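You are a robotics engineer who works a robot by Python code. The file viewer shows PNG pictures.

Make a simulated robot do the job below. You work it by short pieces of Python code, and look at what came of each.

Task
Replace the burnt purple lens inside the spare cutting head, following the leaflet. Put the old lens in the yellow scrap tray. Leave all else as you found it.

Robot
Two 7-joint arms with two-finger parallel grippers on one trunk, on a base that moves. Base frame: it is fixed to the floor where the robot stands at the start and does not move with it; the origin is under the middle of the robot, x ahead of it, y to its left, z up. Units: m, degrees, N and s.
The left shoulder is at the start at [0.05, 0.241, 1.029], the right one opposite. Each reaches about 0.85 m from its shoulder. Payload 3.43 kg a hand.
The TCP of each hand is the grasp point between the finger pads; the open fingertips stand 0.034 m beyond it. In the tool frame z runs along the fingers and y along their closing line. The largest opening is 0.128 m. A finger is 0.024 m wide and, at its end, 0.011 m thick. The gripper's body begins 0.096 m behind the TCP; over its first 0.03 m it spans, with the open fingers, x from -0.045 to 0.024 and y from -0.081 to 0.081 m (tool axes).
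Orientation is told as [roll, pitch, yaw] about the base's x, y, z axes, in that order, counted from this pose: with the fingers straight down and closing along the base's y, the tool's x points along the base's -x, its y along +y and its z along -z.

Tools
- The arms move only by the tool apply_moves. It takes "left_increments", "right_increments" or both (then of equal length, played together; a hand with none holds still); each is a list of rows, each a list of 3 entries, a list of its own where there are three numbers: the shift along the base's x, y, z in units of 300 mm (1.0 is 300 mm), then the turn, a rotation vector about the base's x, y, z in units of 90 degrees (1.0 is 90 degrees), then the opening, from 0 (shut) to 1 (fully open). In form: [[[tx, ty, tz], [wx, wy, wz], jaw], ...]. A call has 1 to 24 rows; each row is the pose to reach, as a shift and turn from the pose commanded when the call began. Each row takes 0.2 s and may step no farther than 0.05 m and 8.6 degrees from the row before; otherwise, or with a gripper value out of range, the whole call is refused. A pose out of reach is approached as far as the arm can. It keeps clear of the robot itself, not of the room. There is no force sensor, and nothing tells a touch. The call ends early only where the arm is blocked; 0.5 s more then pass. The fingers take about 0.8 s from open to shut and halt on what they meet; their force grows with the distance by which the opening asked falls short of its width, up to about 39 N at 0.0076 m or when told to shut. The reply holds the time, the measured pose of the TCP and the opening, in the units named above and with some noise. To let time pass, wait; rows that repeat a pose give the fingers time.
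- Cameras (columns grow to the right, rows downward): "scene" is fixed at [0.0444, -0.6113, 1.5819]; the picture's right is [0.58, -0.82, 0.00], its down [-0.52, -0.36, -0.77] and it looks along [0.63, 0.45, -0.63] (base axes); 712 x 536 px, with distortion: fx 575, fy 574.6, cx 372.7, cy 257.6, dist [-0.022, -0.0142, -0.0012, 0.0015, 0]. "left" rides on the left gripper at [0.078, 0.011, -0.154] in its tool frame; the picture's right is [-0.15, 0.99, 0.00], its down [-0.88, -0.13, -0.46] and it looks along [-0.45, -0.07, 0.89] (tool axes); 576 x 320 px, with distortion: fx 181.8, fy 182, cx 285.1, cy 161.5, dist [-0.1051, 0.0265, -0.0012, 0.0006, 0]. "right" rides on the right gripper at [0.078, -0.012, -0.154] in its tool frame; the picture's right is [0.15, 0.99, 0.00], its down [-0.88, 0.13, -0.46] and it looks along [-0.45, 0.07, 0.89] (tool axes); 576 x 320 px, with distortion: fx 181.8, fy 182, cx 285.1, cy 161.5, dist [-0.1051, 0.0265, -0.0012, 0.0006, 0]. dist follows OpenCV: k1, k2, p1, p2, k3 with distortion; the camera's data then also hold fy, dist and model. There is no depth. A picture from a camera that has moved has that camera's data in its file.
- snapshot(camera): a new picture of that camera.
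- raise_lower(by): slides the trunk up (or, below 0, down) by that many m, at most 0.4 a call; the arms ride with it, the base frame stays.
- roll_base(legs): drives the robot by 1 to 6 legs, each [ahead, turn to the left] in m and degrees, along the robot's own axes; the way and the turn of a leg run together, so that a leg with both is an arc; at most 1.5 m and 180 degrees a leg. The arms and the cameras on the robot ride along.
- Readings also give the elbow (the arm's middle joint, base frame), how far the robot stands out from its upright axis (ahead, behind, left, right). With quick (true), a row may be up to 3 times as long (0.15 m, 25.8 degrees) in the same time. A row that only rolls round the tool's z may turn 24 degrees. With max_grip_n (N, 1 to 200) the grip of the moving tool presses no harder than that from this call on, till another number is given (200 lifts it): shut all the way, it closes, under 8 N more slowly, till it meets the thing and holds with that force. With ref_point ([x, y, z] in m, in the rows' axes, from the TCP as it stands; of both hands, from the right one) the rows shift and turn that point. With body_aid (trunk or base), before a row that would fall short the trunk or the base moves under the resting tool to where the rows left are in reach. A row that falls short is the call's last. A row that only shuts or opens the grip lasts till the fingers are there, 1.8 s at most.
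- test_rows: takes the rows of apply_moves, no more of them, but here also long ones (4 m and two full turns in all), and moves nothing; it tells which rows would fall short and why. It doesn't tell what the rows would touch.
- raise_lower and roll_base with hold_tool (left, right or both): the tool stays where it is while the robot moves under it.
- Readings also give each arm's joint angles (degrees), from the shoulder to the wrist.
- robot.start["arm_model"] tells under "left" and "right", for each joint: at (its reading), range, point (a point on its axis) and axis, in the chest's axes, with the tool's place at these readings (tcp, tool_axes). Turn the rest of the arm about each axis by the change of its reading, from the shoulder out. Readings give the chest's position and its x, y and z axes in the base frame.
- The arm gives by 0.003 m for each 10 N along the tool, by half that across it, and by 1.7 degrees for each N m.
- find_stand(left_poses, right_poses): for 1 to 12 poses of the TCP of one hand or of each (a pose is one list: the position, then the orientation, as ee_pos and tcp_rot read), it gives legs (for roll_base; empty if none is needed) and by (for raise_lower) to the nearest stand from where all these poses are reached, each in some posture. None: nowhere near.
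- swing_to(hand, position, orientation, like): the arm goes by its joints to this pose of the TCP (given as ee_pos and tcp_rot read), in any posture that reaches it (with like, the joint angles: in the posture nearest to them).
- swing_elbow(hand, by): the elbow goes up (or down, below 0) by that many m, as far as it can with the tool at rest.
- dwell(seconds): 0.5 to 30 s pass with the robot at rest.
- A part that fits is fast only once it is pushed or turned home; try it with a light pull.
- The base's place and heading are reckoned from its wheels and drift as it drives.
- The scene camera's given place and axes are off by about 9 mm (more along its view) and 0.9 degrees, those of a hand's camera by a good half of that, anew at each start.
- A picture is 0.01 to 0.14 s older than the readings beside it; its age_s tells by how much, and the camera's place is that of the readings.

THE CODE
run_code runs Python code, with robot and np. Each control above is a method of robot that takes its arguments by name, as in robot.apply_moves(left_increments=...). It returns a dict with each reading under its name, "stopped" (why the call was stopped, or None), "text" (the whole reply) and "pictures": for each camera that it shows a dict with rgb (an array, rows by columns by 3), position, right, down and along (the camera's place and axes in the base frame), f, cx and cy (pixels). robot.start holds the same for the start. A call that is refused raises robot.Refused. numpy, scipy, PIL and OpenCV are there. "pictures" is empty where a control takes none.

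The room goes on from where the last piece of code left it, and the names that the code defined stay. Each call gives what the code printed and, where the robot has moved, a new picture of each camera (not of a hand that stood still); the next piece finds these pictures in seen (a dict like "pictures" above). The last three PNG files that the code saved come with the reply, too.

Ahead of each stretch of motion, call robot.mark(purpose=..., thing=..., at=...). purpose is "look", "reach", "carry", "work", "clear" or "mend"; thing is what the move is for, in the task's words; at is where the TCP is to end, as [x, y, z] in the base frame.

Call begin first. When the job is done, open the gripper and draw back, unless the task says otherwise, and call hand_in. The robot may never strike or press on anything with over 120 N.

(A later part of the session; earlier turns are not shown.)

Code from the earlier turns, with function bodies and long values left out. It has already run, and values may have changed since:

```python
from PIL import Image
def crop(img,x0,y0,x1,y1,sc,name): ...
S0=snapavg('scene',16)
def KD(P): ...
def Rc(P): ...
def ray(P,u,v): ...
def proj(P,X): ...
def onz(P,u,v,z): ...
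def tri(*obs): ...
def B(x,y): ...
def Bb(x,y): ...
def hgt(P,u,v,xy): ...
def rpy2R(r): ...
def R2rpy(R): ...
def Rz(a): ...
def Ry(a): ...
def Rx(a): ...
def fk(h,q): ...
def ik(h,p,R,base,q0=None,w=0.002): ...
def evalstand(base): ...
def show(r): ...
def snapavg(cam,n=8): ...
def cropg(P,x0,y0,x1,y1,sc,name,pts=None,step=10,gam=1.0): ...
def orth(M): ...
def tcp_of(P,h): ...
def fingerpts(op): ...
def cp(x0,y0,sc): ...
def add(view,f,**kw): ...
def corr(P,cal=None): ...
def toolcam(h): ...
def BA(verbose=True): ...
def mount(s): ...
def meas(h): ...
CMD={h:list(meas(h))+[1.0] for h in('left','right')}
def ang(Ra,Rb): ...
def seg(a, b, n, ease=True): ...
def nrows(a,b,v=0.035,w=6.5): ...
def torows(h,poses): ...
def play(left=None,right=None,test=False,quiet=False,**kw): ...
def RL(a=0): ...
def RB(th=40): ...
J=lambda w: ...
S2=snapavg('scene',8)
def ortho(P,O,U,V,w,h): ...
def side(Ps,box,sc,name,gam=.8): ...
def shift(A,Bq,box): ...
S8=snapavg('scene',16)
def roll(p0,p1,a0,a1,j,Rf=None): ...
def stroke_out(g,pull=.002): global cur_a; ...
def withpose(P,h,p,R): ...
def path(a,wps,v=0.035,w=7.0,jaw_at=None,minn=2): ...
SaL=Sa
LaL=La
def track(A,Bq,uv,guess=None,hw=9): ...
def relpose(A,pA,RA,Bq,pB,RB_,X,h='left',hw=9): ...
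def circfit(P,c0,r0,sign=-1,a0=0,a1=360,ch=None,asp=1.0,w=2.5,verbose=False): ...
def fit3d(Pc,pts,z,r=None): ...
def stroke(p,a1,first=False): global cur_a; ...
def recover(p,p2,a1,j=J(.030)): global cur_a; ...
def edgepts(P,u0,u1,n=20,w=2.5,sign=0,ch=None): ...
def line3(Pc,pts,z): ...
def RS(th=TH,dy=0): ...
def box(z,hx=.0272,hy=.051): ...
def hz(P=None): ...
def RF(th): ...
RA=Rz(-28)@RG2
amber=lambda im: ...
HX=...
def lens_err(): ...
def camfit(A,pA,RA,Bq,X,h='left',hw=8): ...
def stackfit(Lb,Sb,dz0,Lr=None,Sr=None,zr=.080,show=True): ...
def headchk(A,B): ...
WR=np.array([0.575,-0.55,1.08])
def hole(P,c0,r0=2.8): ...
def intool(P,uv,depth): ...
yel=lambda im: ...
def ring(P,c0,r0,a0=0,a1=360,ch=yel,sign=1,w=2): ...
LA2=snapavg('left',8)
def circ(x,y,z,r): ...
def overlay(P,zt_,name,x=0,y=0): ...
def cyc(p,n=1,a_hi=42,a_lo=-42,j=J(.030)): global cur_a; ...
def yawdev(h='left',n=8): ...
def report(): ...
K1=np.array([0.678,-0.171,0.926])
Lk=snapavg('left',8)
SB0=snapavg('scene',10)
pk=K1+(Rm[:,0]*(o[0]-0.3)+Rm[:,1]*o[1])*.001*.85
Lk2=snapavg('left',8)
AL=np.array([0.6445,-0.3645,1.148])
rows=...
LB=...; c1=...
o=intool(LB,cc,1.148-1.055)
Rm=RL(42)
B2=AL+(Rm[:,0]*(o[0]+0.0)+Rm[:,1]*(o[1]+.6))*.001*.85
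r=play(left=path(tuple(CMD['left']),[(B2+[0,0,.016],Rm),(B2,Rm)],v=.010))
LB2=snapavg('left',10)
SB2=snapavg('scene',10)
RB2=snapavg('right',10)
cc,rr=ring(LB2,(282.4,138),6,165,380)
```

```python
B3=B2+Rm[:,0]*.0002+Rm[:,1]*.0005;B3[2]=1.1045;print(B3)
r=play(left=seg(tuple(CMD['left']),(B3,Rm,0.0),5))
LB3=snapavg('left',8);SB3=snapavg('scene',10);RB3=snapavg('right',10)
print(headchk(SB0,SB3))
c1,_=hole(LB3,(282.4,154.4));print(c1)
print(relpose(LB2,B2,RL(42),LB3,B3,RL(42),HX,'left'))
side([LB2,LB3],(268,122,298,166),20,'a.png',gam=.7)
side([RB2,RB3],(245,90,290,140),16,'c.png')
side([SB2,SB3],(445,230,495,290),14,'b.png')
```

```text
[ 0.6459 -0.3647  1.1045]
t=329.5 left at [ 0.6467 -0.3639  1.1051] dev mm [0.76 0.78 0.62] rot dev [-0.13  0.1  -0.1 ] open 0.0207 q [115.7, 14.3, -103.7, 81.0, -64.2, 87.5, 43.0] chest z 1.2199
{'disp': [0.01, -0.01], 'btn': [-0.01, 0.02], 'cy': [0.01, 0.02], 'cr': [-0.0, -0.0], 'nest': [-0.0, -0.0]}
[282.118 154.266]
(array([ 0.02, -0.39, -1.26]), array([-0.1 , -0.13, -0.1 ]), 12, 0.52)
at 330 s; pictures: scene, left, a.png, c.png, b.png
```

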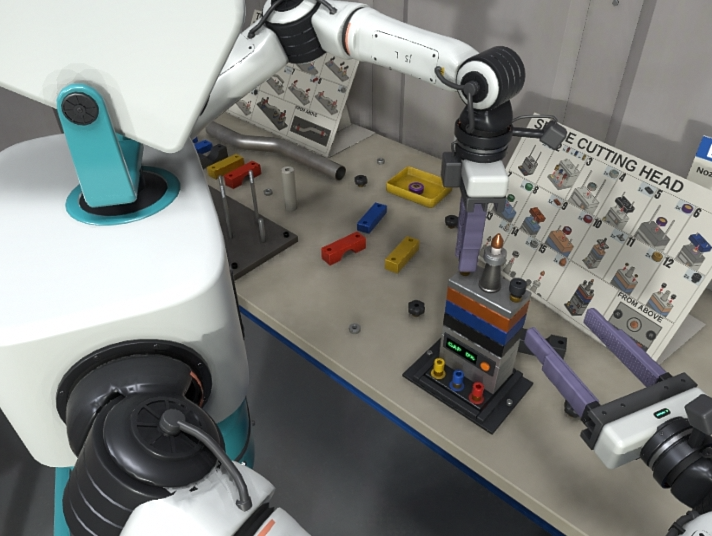

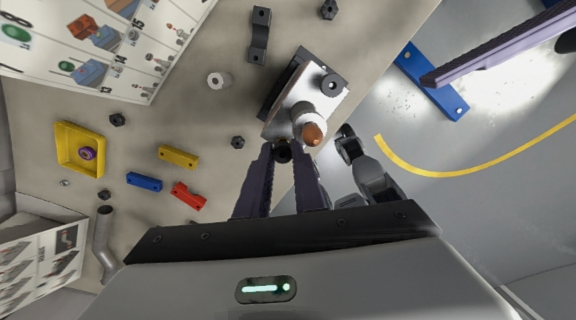

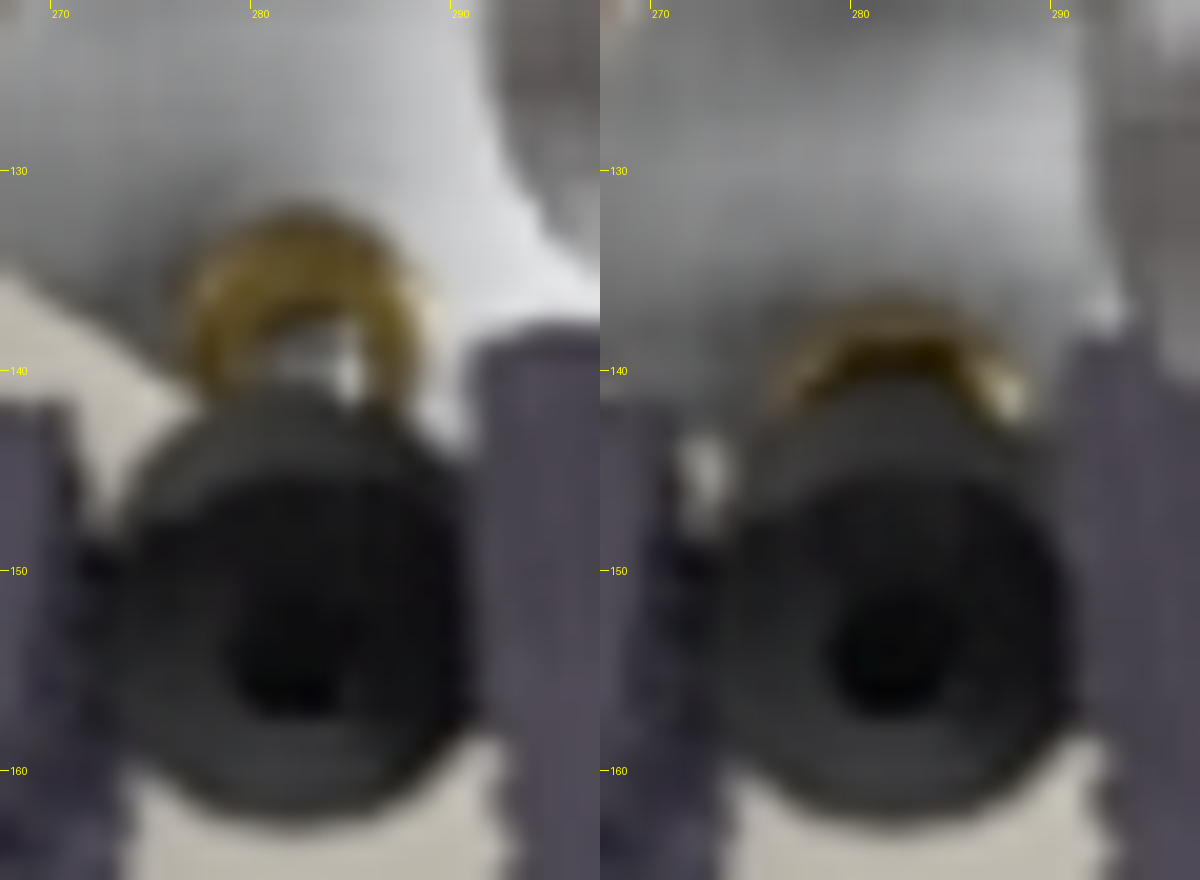

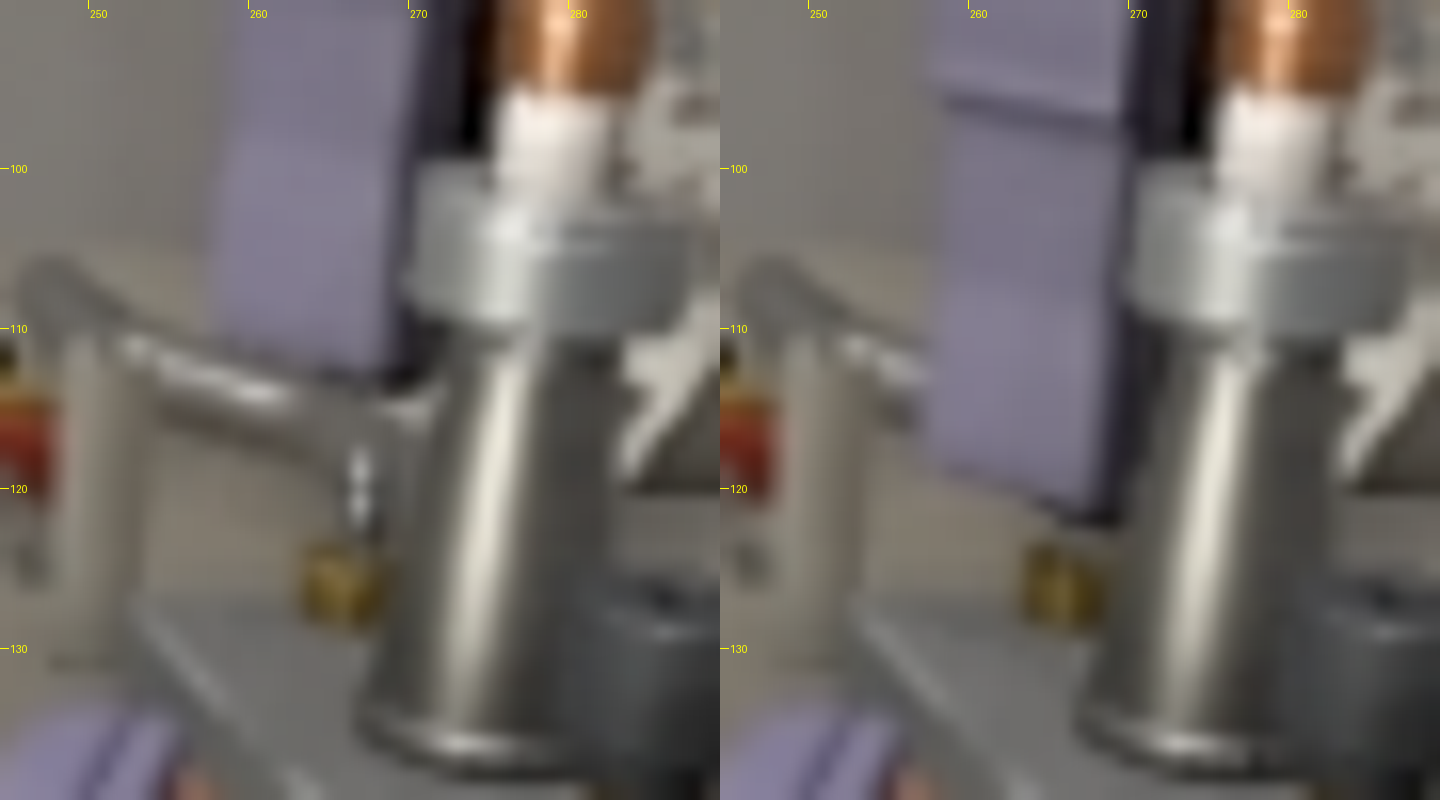

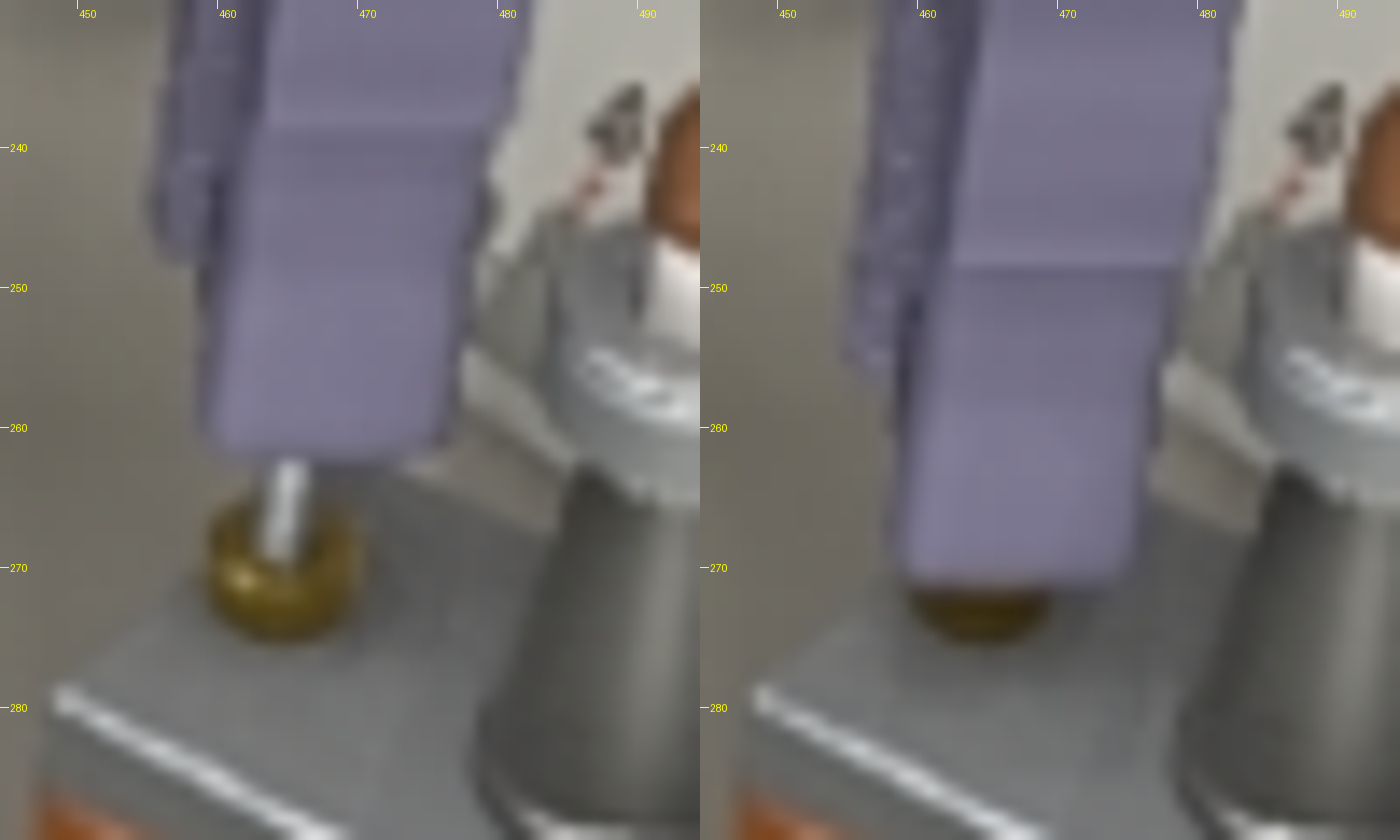

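```python
robot.mark(purpose='work',thing='black knob on the left rod',at=[0.646,-0.3647,1.0995])
B4=B3.copy();B4[2]=1.1010
rows=[(B4,RL(42),0.0)]+roll(B4,B4,42,-42,0.0);cur_a=-42;totL=84
r=play(left=rows)
LB4=snapavg('left',8);SB4=snapavg('scene',12);RB4=snapavg('right',10)
print(headchk(SB0,SB4))
c1,_=hole(LB4,(282.4,154.4));print(c1,intool(LB4,c1,.019))
KL_=(461,249,471,262)
print(shift(S2,SB4,KL_),shift(S8,SB4,KL_))
side([S2,SB4],(445,230,495,290),14,'b.png')
side([RB4],(245,90,290,140),16,'c.png')
```

```text
t=331.0 left at [ 0.6469 -0.3629  1.1038] dev mm [0.91 1.77 2.8 ] rot dev [-0.01 -0.02  0.28] open 0.0207 q [109.4, 15.3, -95.1, 81.2, -71.6, 93.0, -38.2] chest z 1.2197
{'disp': [-0.02, -0.02], 'btn': [0.02, 0.02], 'cy': [0.01, -0.01], 'cr': [-0.03, -0.02], 'nest': [-0.0, -0.0]}
[282.2627 154.1091] [-0.0473 -0.0889]
(array([ 0.9 , -1.02]), 0.92) (array([ 1.01, -1.24]), 0.961)
at 331 s; pictures: scene, left, b.png, c.png
```

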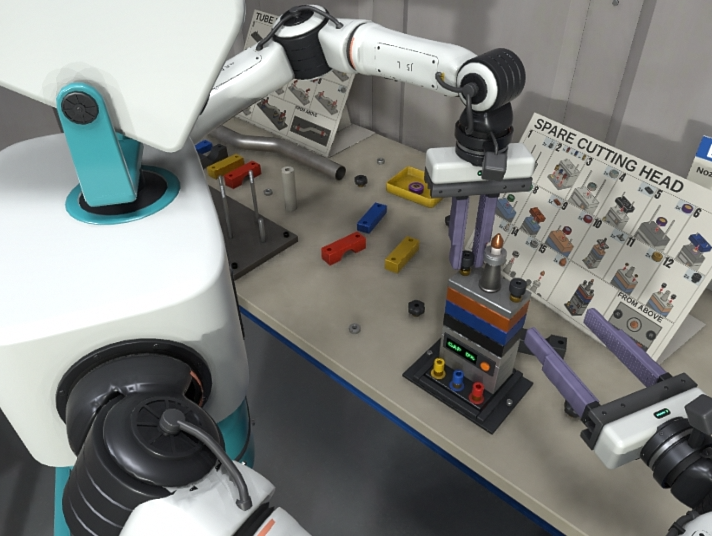

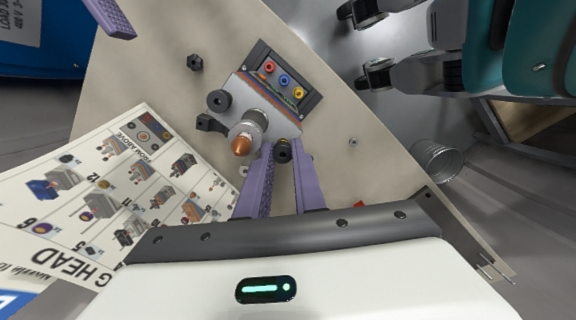

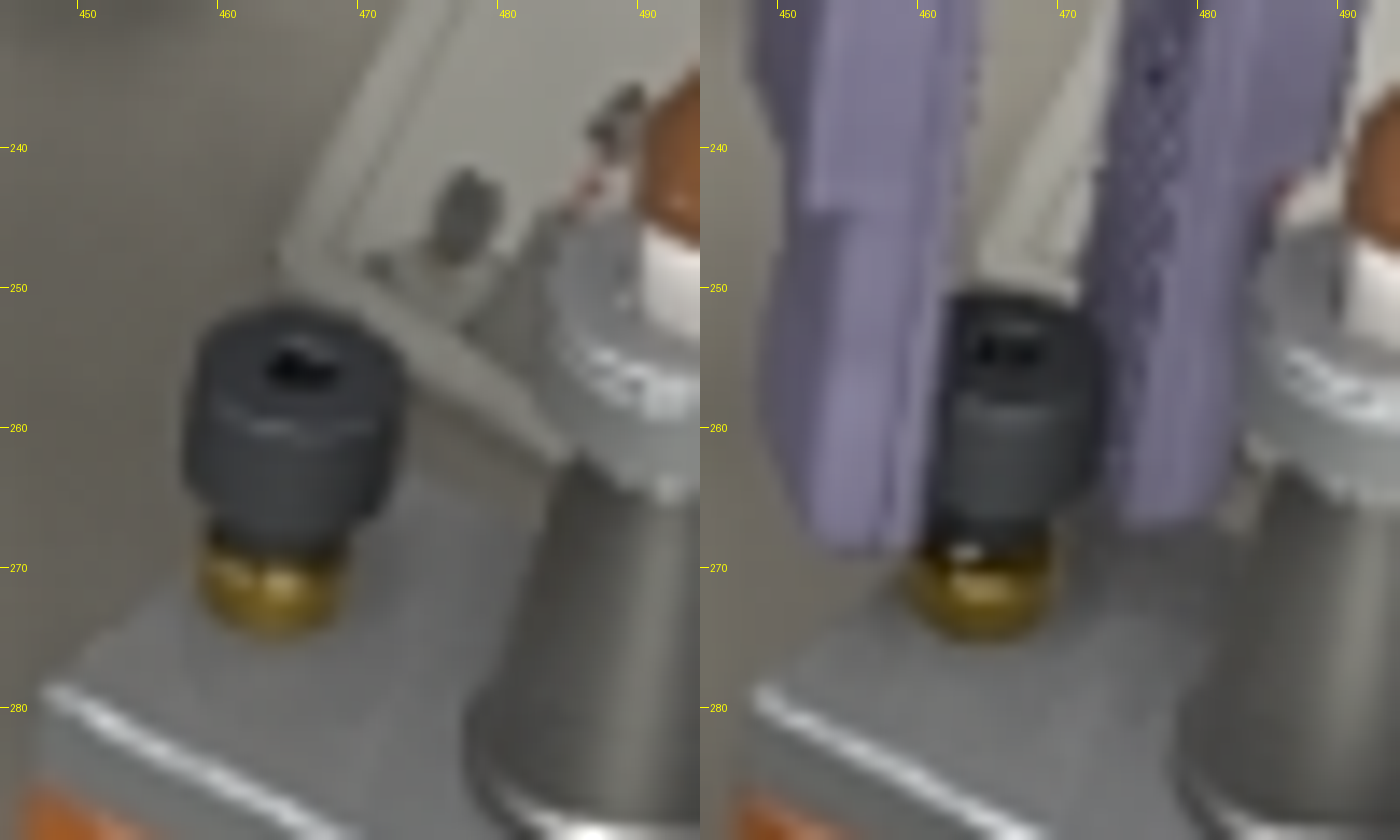

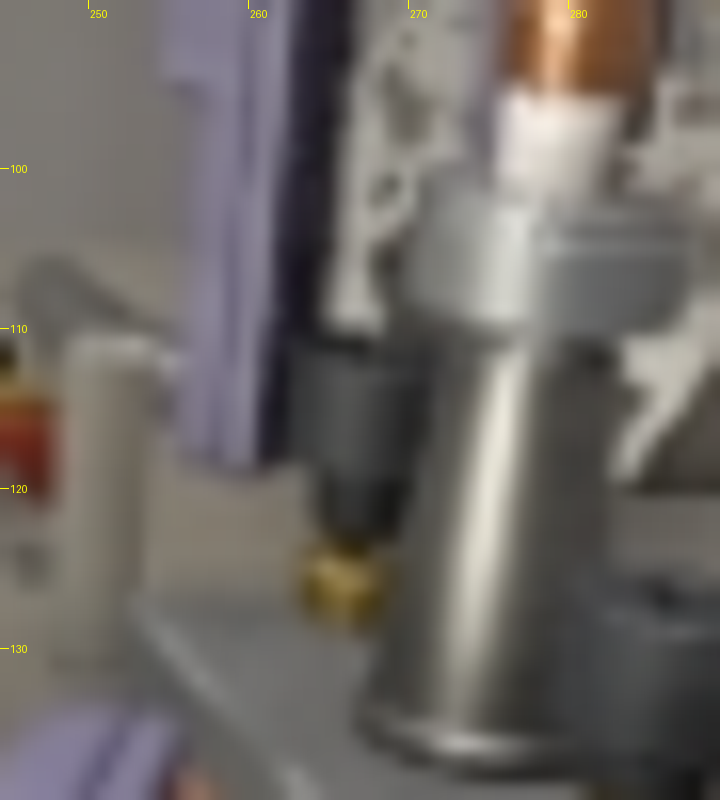

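```python
pT=np.array([0.6459,-0.3647,1.0998])
histL=[]
def reportL():
    Sk=snapavg('scene',12);Lk_=snapavg('left',6);Rk=snapavg('right',8)
    histL.append((Sk,Lk_,Rk))
    c1,_=hole(Lk_,(282.3,154))
    print(totL,'dev',yawdev(),'knob',shift(SB4,Sk,(463,248,471,261))[0],'cl',shift(SB4,Sk,(444,274,456,292))[0],'noz',shift(SB4,Sk,(490,230,504,248))[0],'Rknob',shift(RB4,Rk,(263,107,270,116))[0],'hole',np.round(c1,1))
r=play(left=cyc(pT,3),quiet=True);totL+=3*84
reportL()
side([SB4,histL[-1][0]],(445,230,495,290),14,'b.png')
print(headchk(SB0,histL[-1][0]))
```

```text
336 dev [-0.15 -0.06 -0.85  0.09 -0.25 -0.44] knob [-0.04  0.31] cl [-0.02  0.01] noz [-0.01 -0.01] Rknob [0.01 0.44] hole [282.3 155.8]
{'disp': [-0.03, -0.03], 'btn': [-0.01, -0.01], 'cy': [-0.01, -0.03], 'cr': [-0.04, -0.03], 'nest': [0.0, -0.0]}
at 341 s; pictures: scene, left, b.png
```

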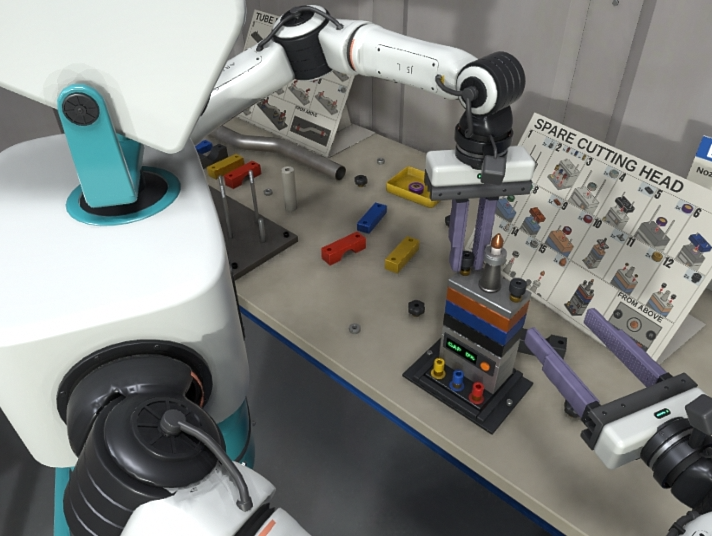

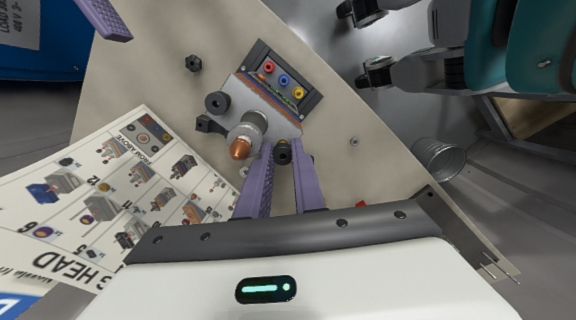

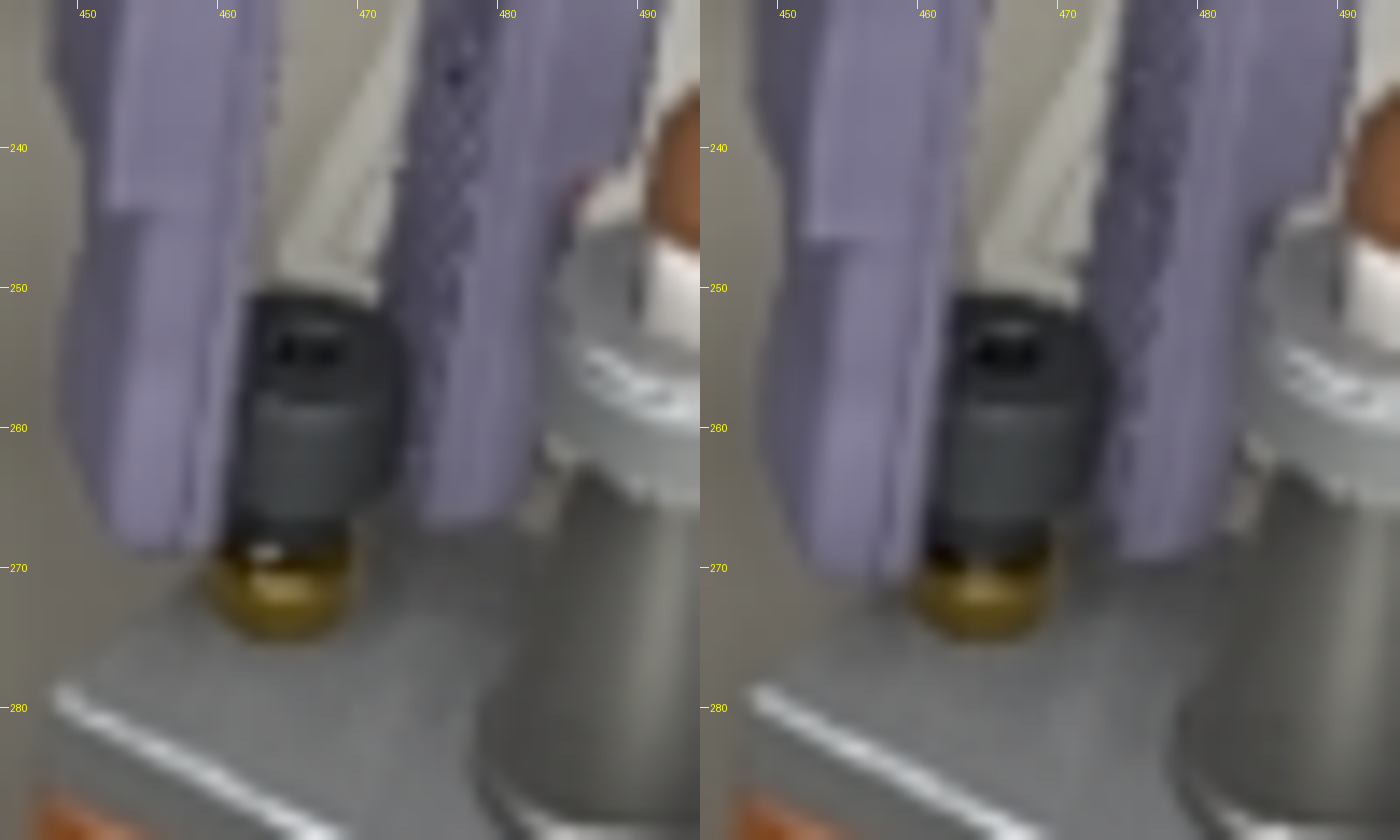

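```python
pT=np.array([0.6460,-0.3645,1.0998])
for k in range(2):
    r=play(left=cyc(pT,6),quiet=True);totL+=6*84
    reportL()
side([SB4,histL[-1][0]],(445,230,495,290),14,'b.png')
print(headchk(SB0,histL[-1][0]))
```

```text
840 dev [-0.42  1.37  0.33  0.12  0.14 -0.04] knob [0.08 0.94] cl [0.09 0.04] noz [-0.11 -0.09] Rknob [0.05 1.09] hole [282.3 154.4]
1344 dev [-0.   -0.49  0.39  0.09 -0.1  -0.4 ] knob [0.15 1.66] cl [0.14 0.03] noz [-0.16 -0.13] Rknob [0.15 1.65] hole [282.3 154.4]
{'disp': [-0.12, -0.14], 'btn': [-0.16, -0.15], 'cy': [-0.16, -0.1], 'cr': [-0.26, -0.22], 'nest': [-0.0, -0.0]}
at 382 s; pictures: scene, b.png
```

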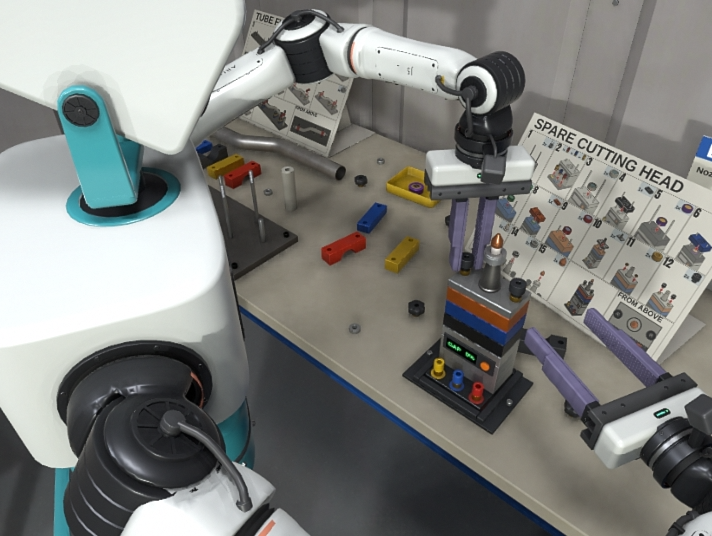

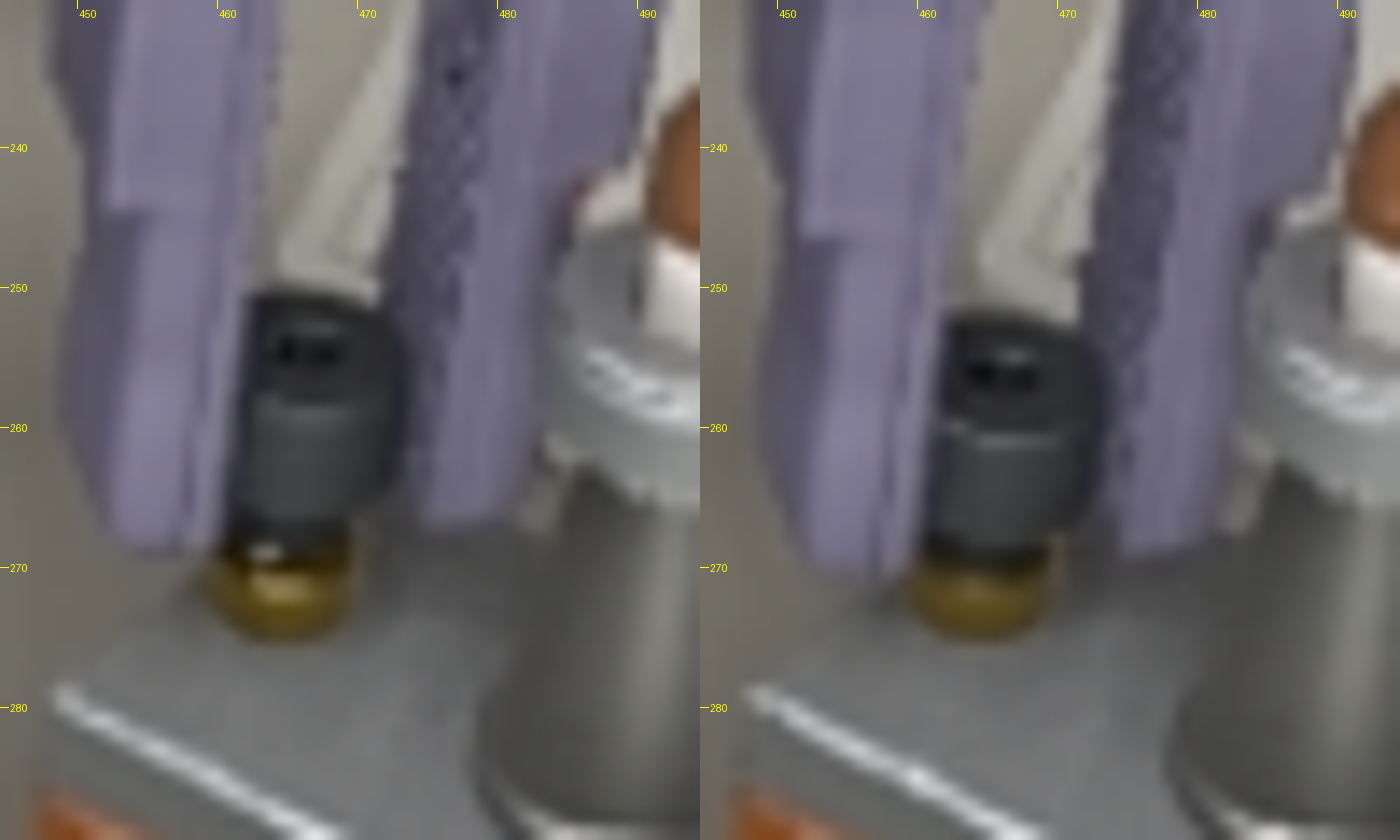

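```python
for k in range(2):
    r=play(left=cyc(pT,1),quiet=True);totL+=84
    reportL()
    if yawdev()[5]>.45: break
side([h[1] for h in histL[-3:]],(270,138,295,168),16,'a.png',gam=.6)
side([h[0] for h in histL[-3:]],(452,245,482,280),16,'b.png',gam=.6)
print(headchk(SB0,histL[-1][0]))
```

```text
1428 dev [ 0.18 -0.24  0.39  0.08 -0.11 -0.33] knob [0.  1.7] cl [ 0.01 -0.07] noz [-0.16 -0.14] Rknob [0.04 1.66] hole [282.2 154. ]
1512 dev [-0.75  0.4   0.42 -0.32  0.11  0.48] knob [0.13 1.75] cl [ 0.01 -0.08] noz [-0.22 -0.11] Rknob [-0.14  1.59] hole [282.6 154.9]
{'disp': [-0.13, -0.13], 'btn': [-0.18, -0.15], 'cy': [-0.17, -0.07], 'cr': [-0.27, -0.17], 'nest': [-0.0, -0.0]}
at 389 s; pictures: scene, a.png, b.png
```

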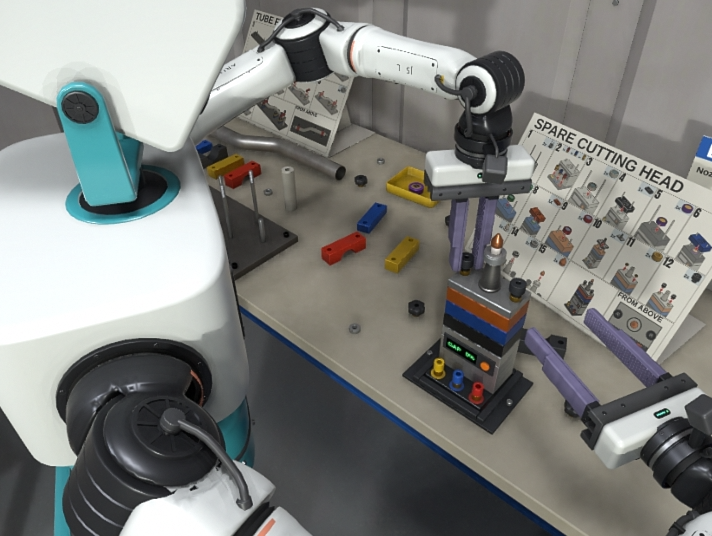

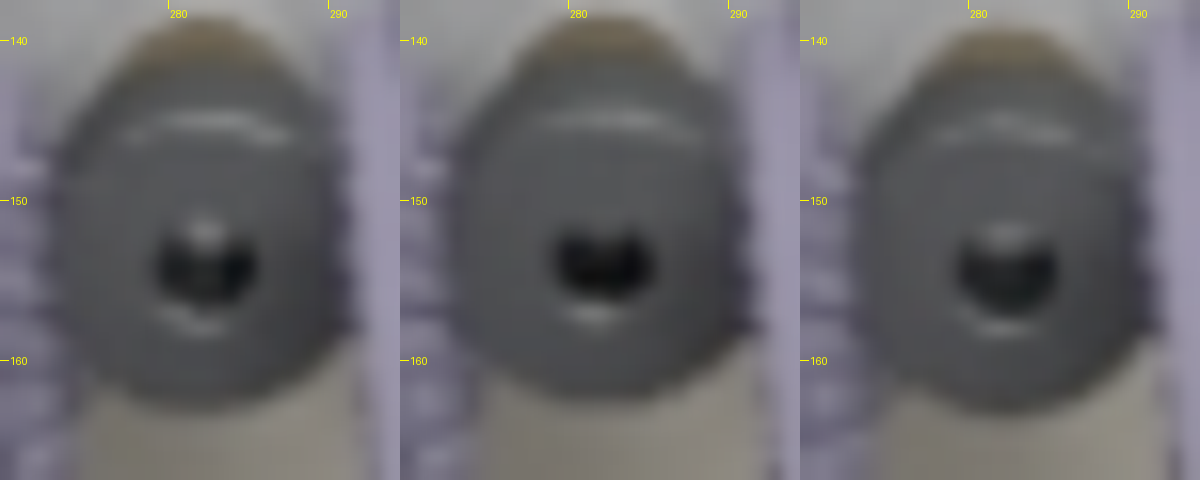

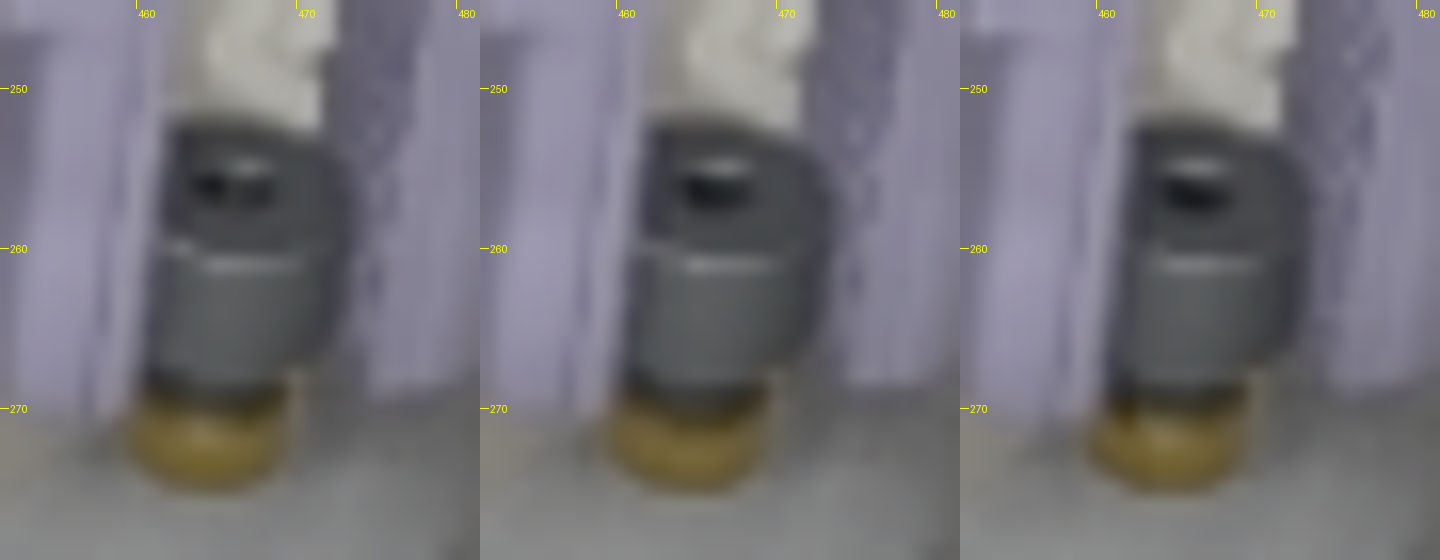

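```python
r=play(left=cyc(pT,1,a_hi=0),quiet=True);totL+=42
reportL()
r=play(left=[(pT+[0,0,.003],RL(-41.3),0.0)],quiet=True)
reportL()
side([h[1] for h in histL[-3:]],(270,138,295,168),16,'a.png',gam=.6)
side([h[0] for h in histL[-3:]],(452,245,482,280),16,'b.png',gam=.6)
print(headchk(SB0,histL[-1][0]))
```

```text
1554 dev [-0.91  1.96  0.23 -0.23 -0.09  0.51] knob [0.1  1.78] cl [-0.2  -0.08] noz [-0.35 -0.13] Rknob [0.05 1.77] hole [282.2 153.8]
1554 dev [ 1.5   1.13 -3.7   0.01 -0.   -0.25] knob [0.12 1.76] cl [-0.07 -0.04] noz [-0.35 -0.13] Rknob [-0.18  1.55] hole [282.3 153.8]
{'disp': [-0.22, -0.15], 'btn': [-0.2, -0.14], 'cy': [-0.22, -0.1], 'cr': [-0.23, -0.14], 'nest': [0.01, -0.0]}
at 392 s; pictures: scene, right, a.png, b.png
```

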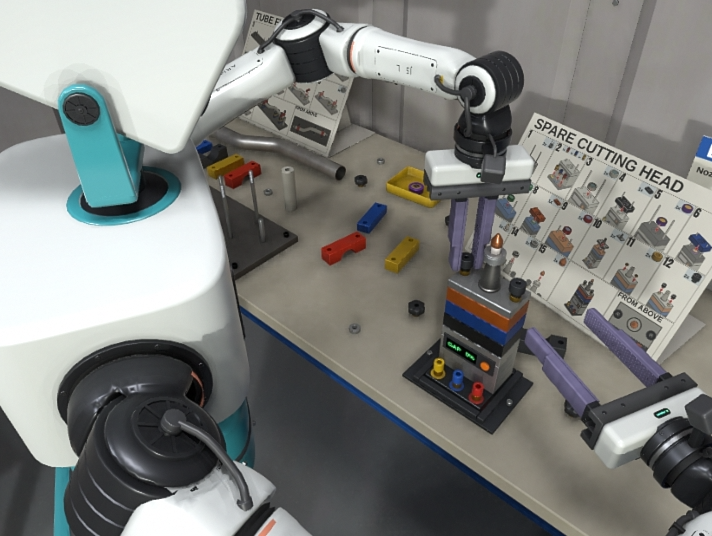

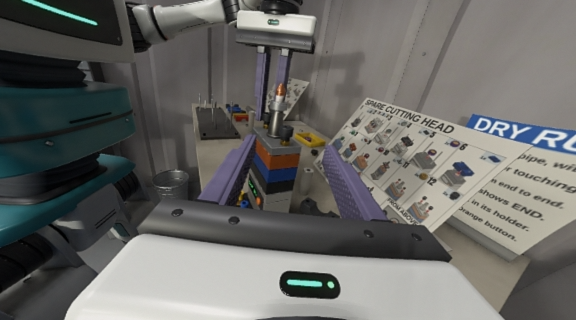

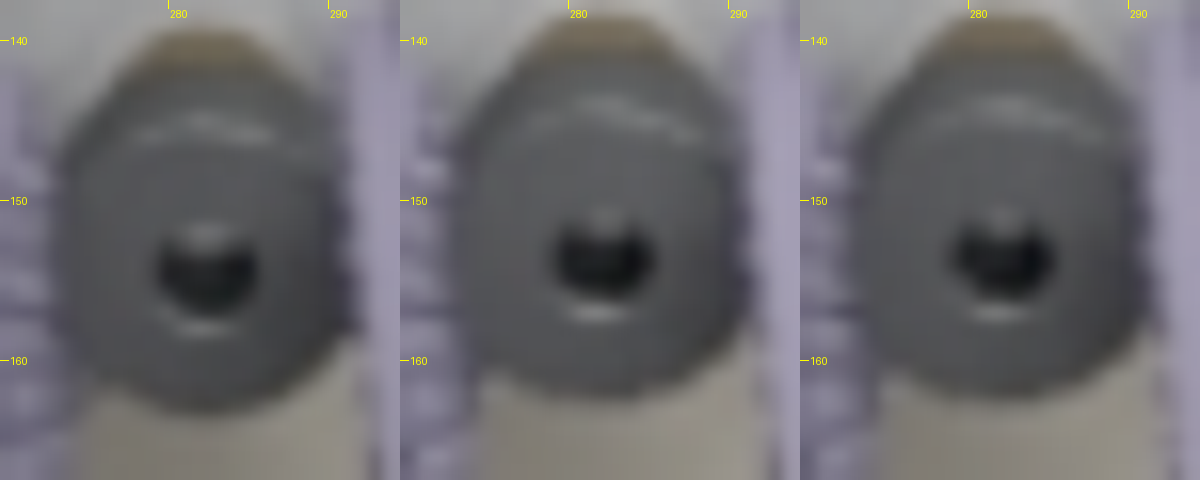

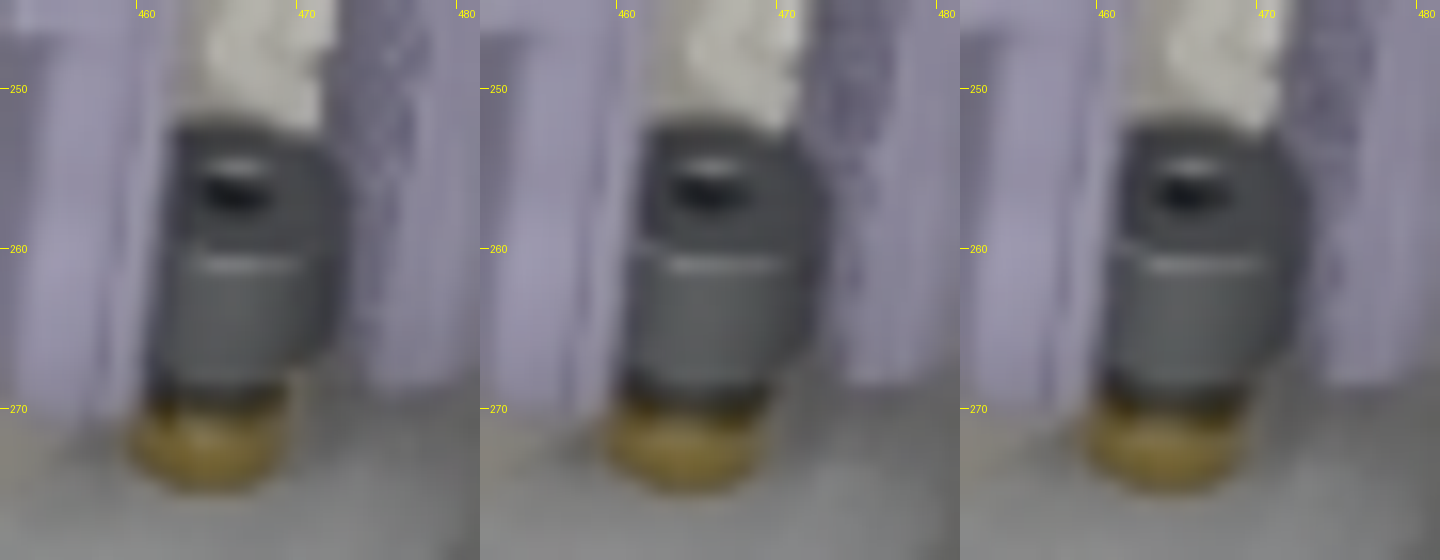

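```python
EL=np.array([0.56,-0.22,1.19])
robot.mark(purpose='clear',thing='spare cutting head',at=[float(x) for x in EL])
p0=CMD['left'][0].copy()
r=play(left=[(p0,RL(-41.3),J(.030))],quiet=True)
rowsL=path(tuple(CMD['left']),[(p0+[0,.001,.03],RL(-35)),((0.642,-0.352,1.175),RL(-31)),(EL,RL(-30))],v=.035,w=7,jaw_at=(.62,J(.08)))
ER=WR-.065*RA[:,2]+[-.01,0,.04]
rowsR=seg(tuple(CMD['right']),(ER,RA,CMD['right'][2]),len(rowsL))
t=play(left=rowsL,right=rowsR,test=True)
if 'every row' in t['text'] and 'short' not in t['text']:
    r=play(left=rowsL,right=rowsR)
SF=snapavg('scene',12);LF=snapavg('left',6);RFin=snapavg('right',6)
side([S2,SF],(400,220,545,440),5,'a.png')
side([S0,SF],(190,100,712,460),2,'b.png') if S0['rgb'].shape==SF['rgb'].shape else None
side([LF],(100,0,400,220),4,'c.png')
```

```text
every row is in reach
t=396.0 left at [ 0.5595 -0.218   1.1924] dev mm [-0.47  1.95  2.42] rot dev [0.17 0.05 0.12] open 0.0801 q [123.0, 34.2, -84.7, 112.2, -55.2, 100.7, -9.2] chest z 1.2167
t=396.0 right at [ 0.5287 -0.6041  1.1203] dev mm [-1.11  0.5   0.33] rot dev [-0.12  0.02  0.26] open 0.078 q [61.7, 56.6, -62.3, 69.0, -15.2, 81.9, -92.5] chest z 1.2167
at 396 s; pictures: scene, right, left, a.png, c.png
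```

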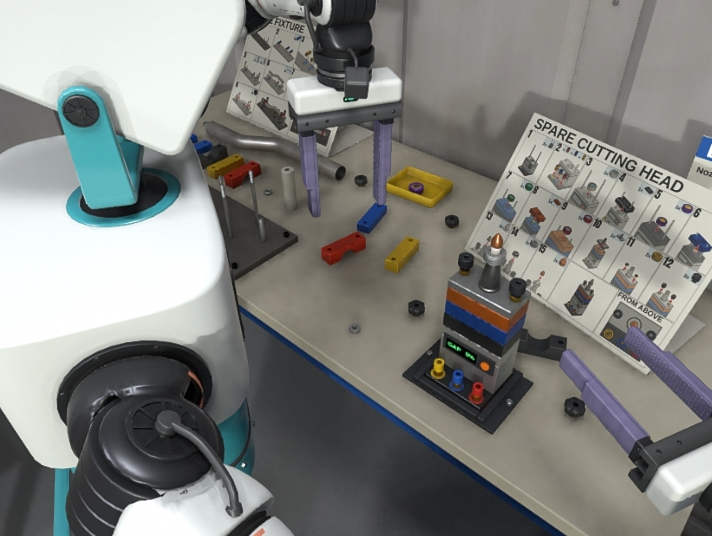

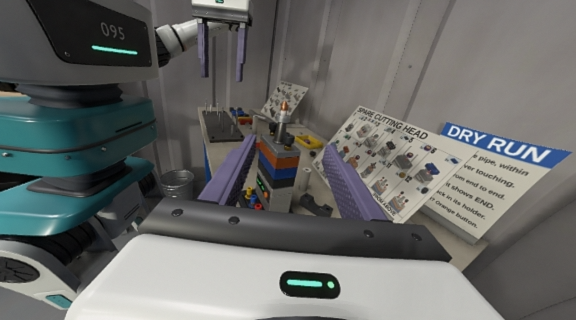

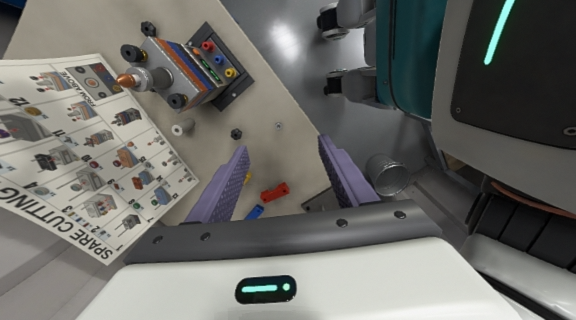

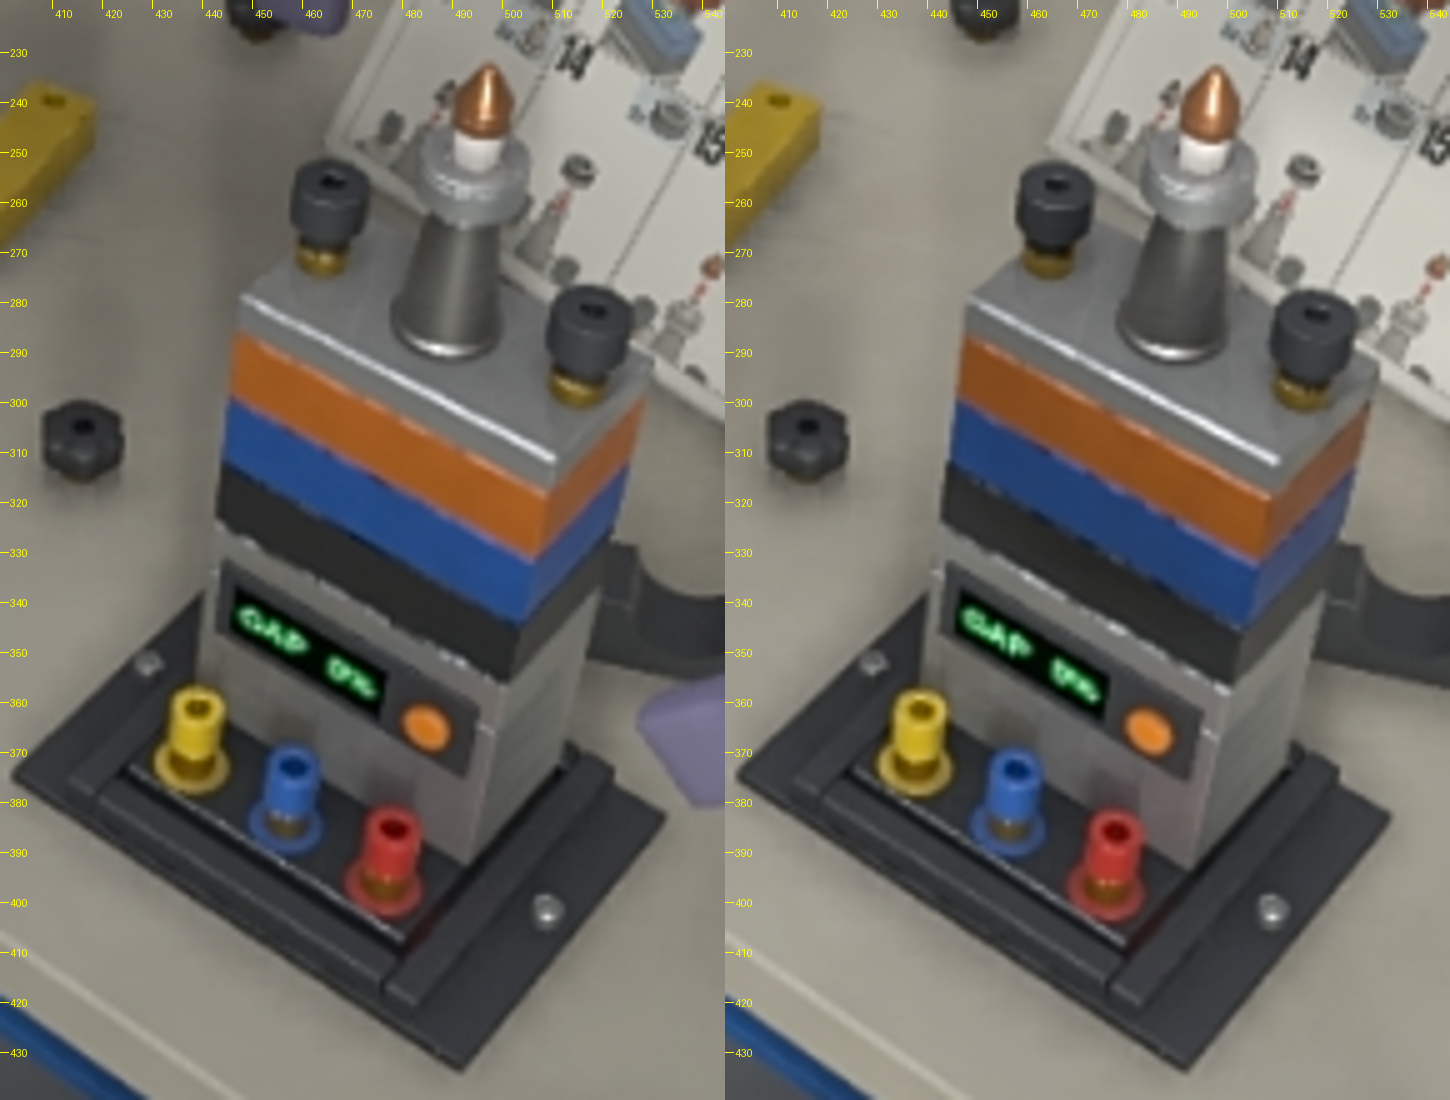

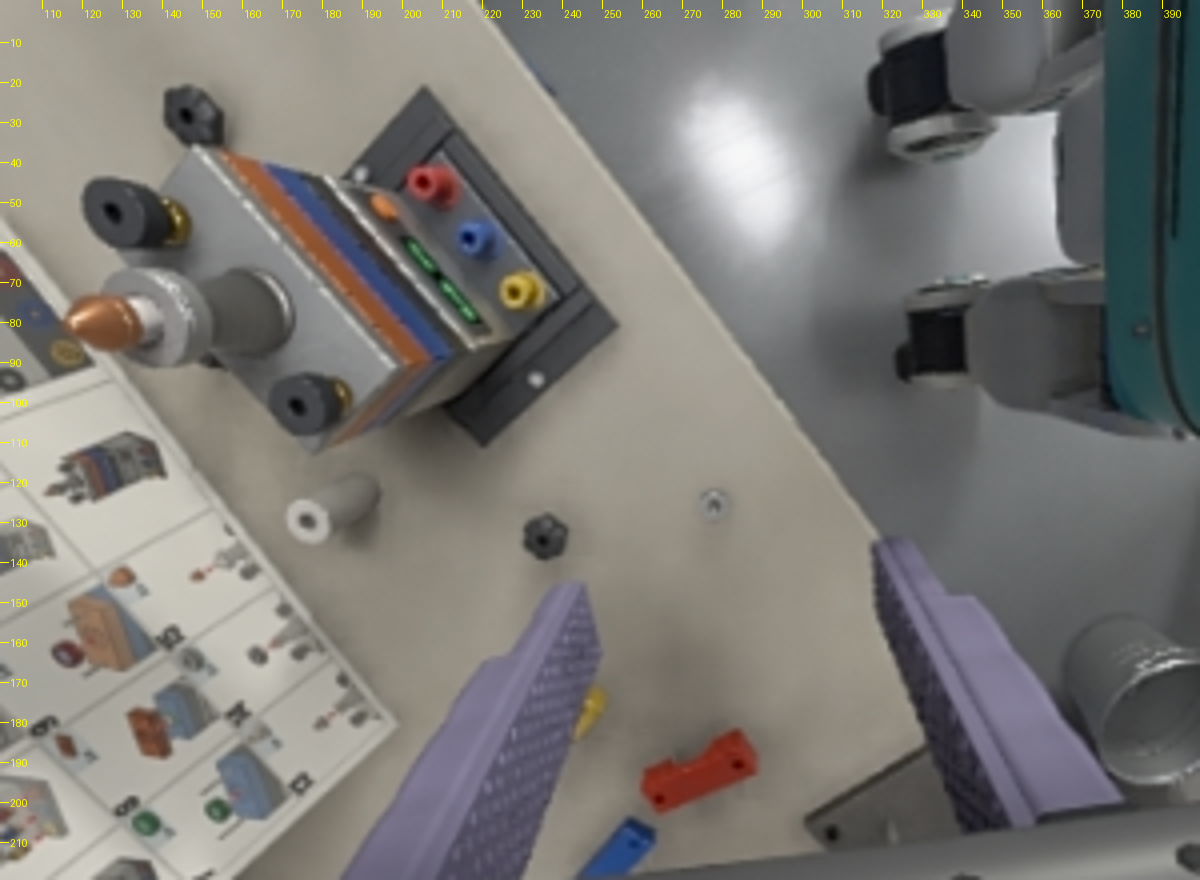

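```python
st=robot.start['pictures']['scene']
side([st,SF],(180,100,712,460),2,'a.png',gam=.9)
side([st,SF],(375,155,470,235),8,'b.png',gam=.9)
A0={'rgbf':st['rgb'].astype(float)}
for nm,b in dict(red=(318,228,370,266),yellow=(382,234,422,274),blue=(355,202,390,235),tray=(412,192,452,210),knobA=(405,297,428,319),knobD=(442,212,461,230),knobC=(352,172,370,189),washer=(346,321,363,336),knobB=(562,396,587,419),saddle=(535,334,560,362),tube=(280,163,299,212),pipe=(225,128,290,160),leaflet=(540,118,640,160)).items():
    print(nm,shift(A0,SF,b))
```

```text
red (array([0.19, 0.16]), 0.958)
yellow (array([-0.44,  0.11]), 0.911)
blue (array([-0.17,  0.23]), 0.972)
tray (array([0.02, 0.5 ]), 0.87)
knobA (array([-0.13, -0.12]), 0.99)
knobD (array([-0.07, -0.04]), 0.998)
knobC (array([ 0.03, -0.03]), 0.995)
washer (array([-0.02, -0.13]), 0.964)
knobB (array([0.01, 0.01]), 0.98)
saddle (array([ 0.01, -0.01]), 0.999)
tube (array([-0.56, -0.38]), 0.888)
pipe (array([-0.11, -0.08]), 0.983)
leaflet (array([-0.01,  0.01]), 0.996)
at 396 s; pictures: b.png
```

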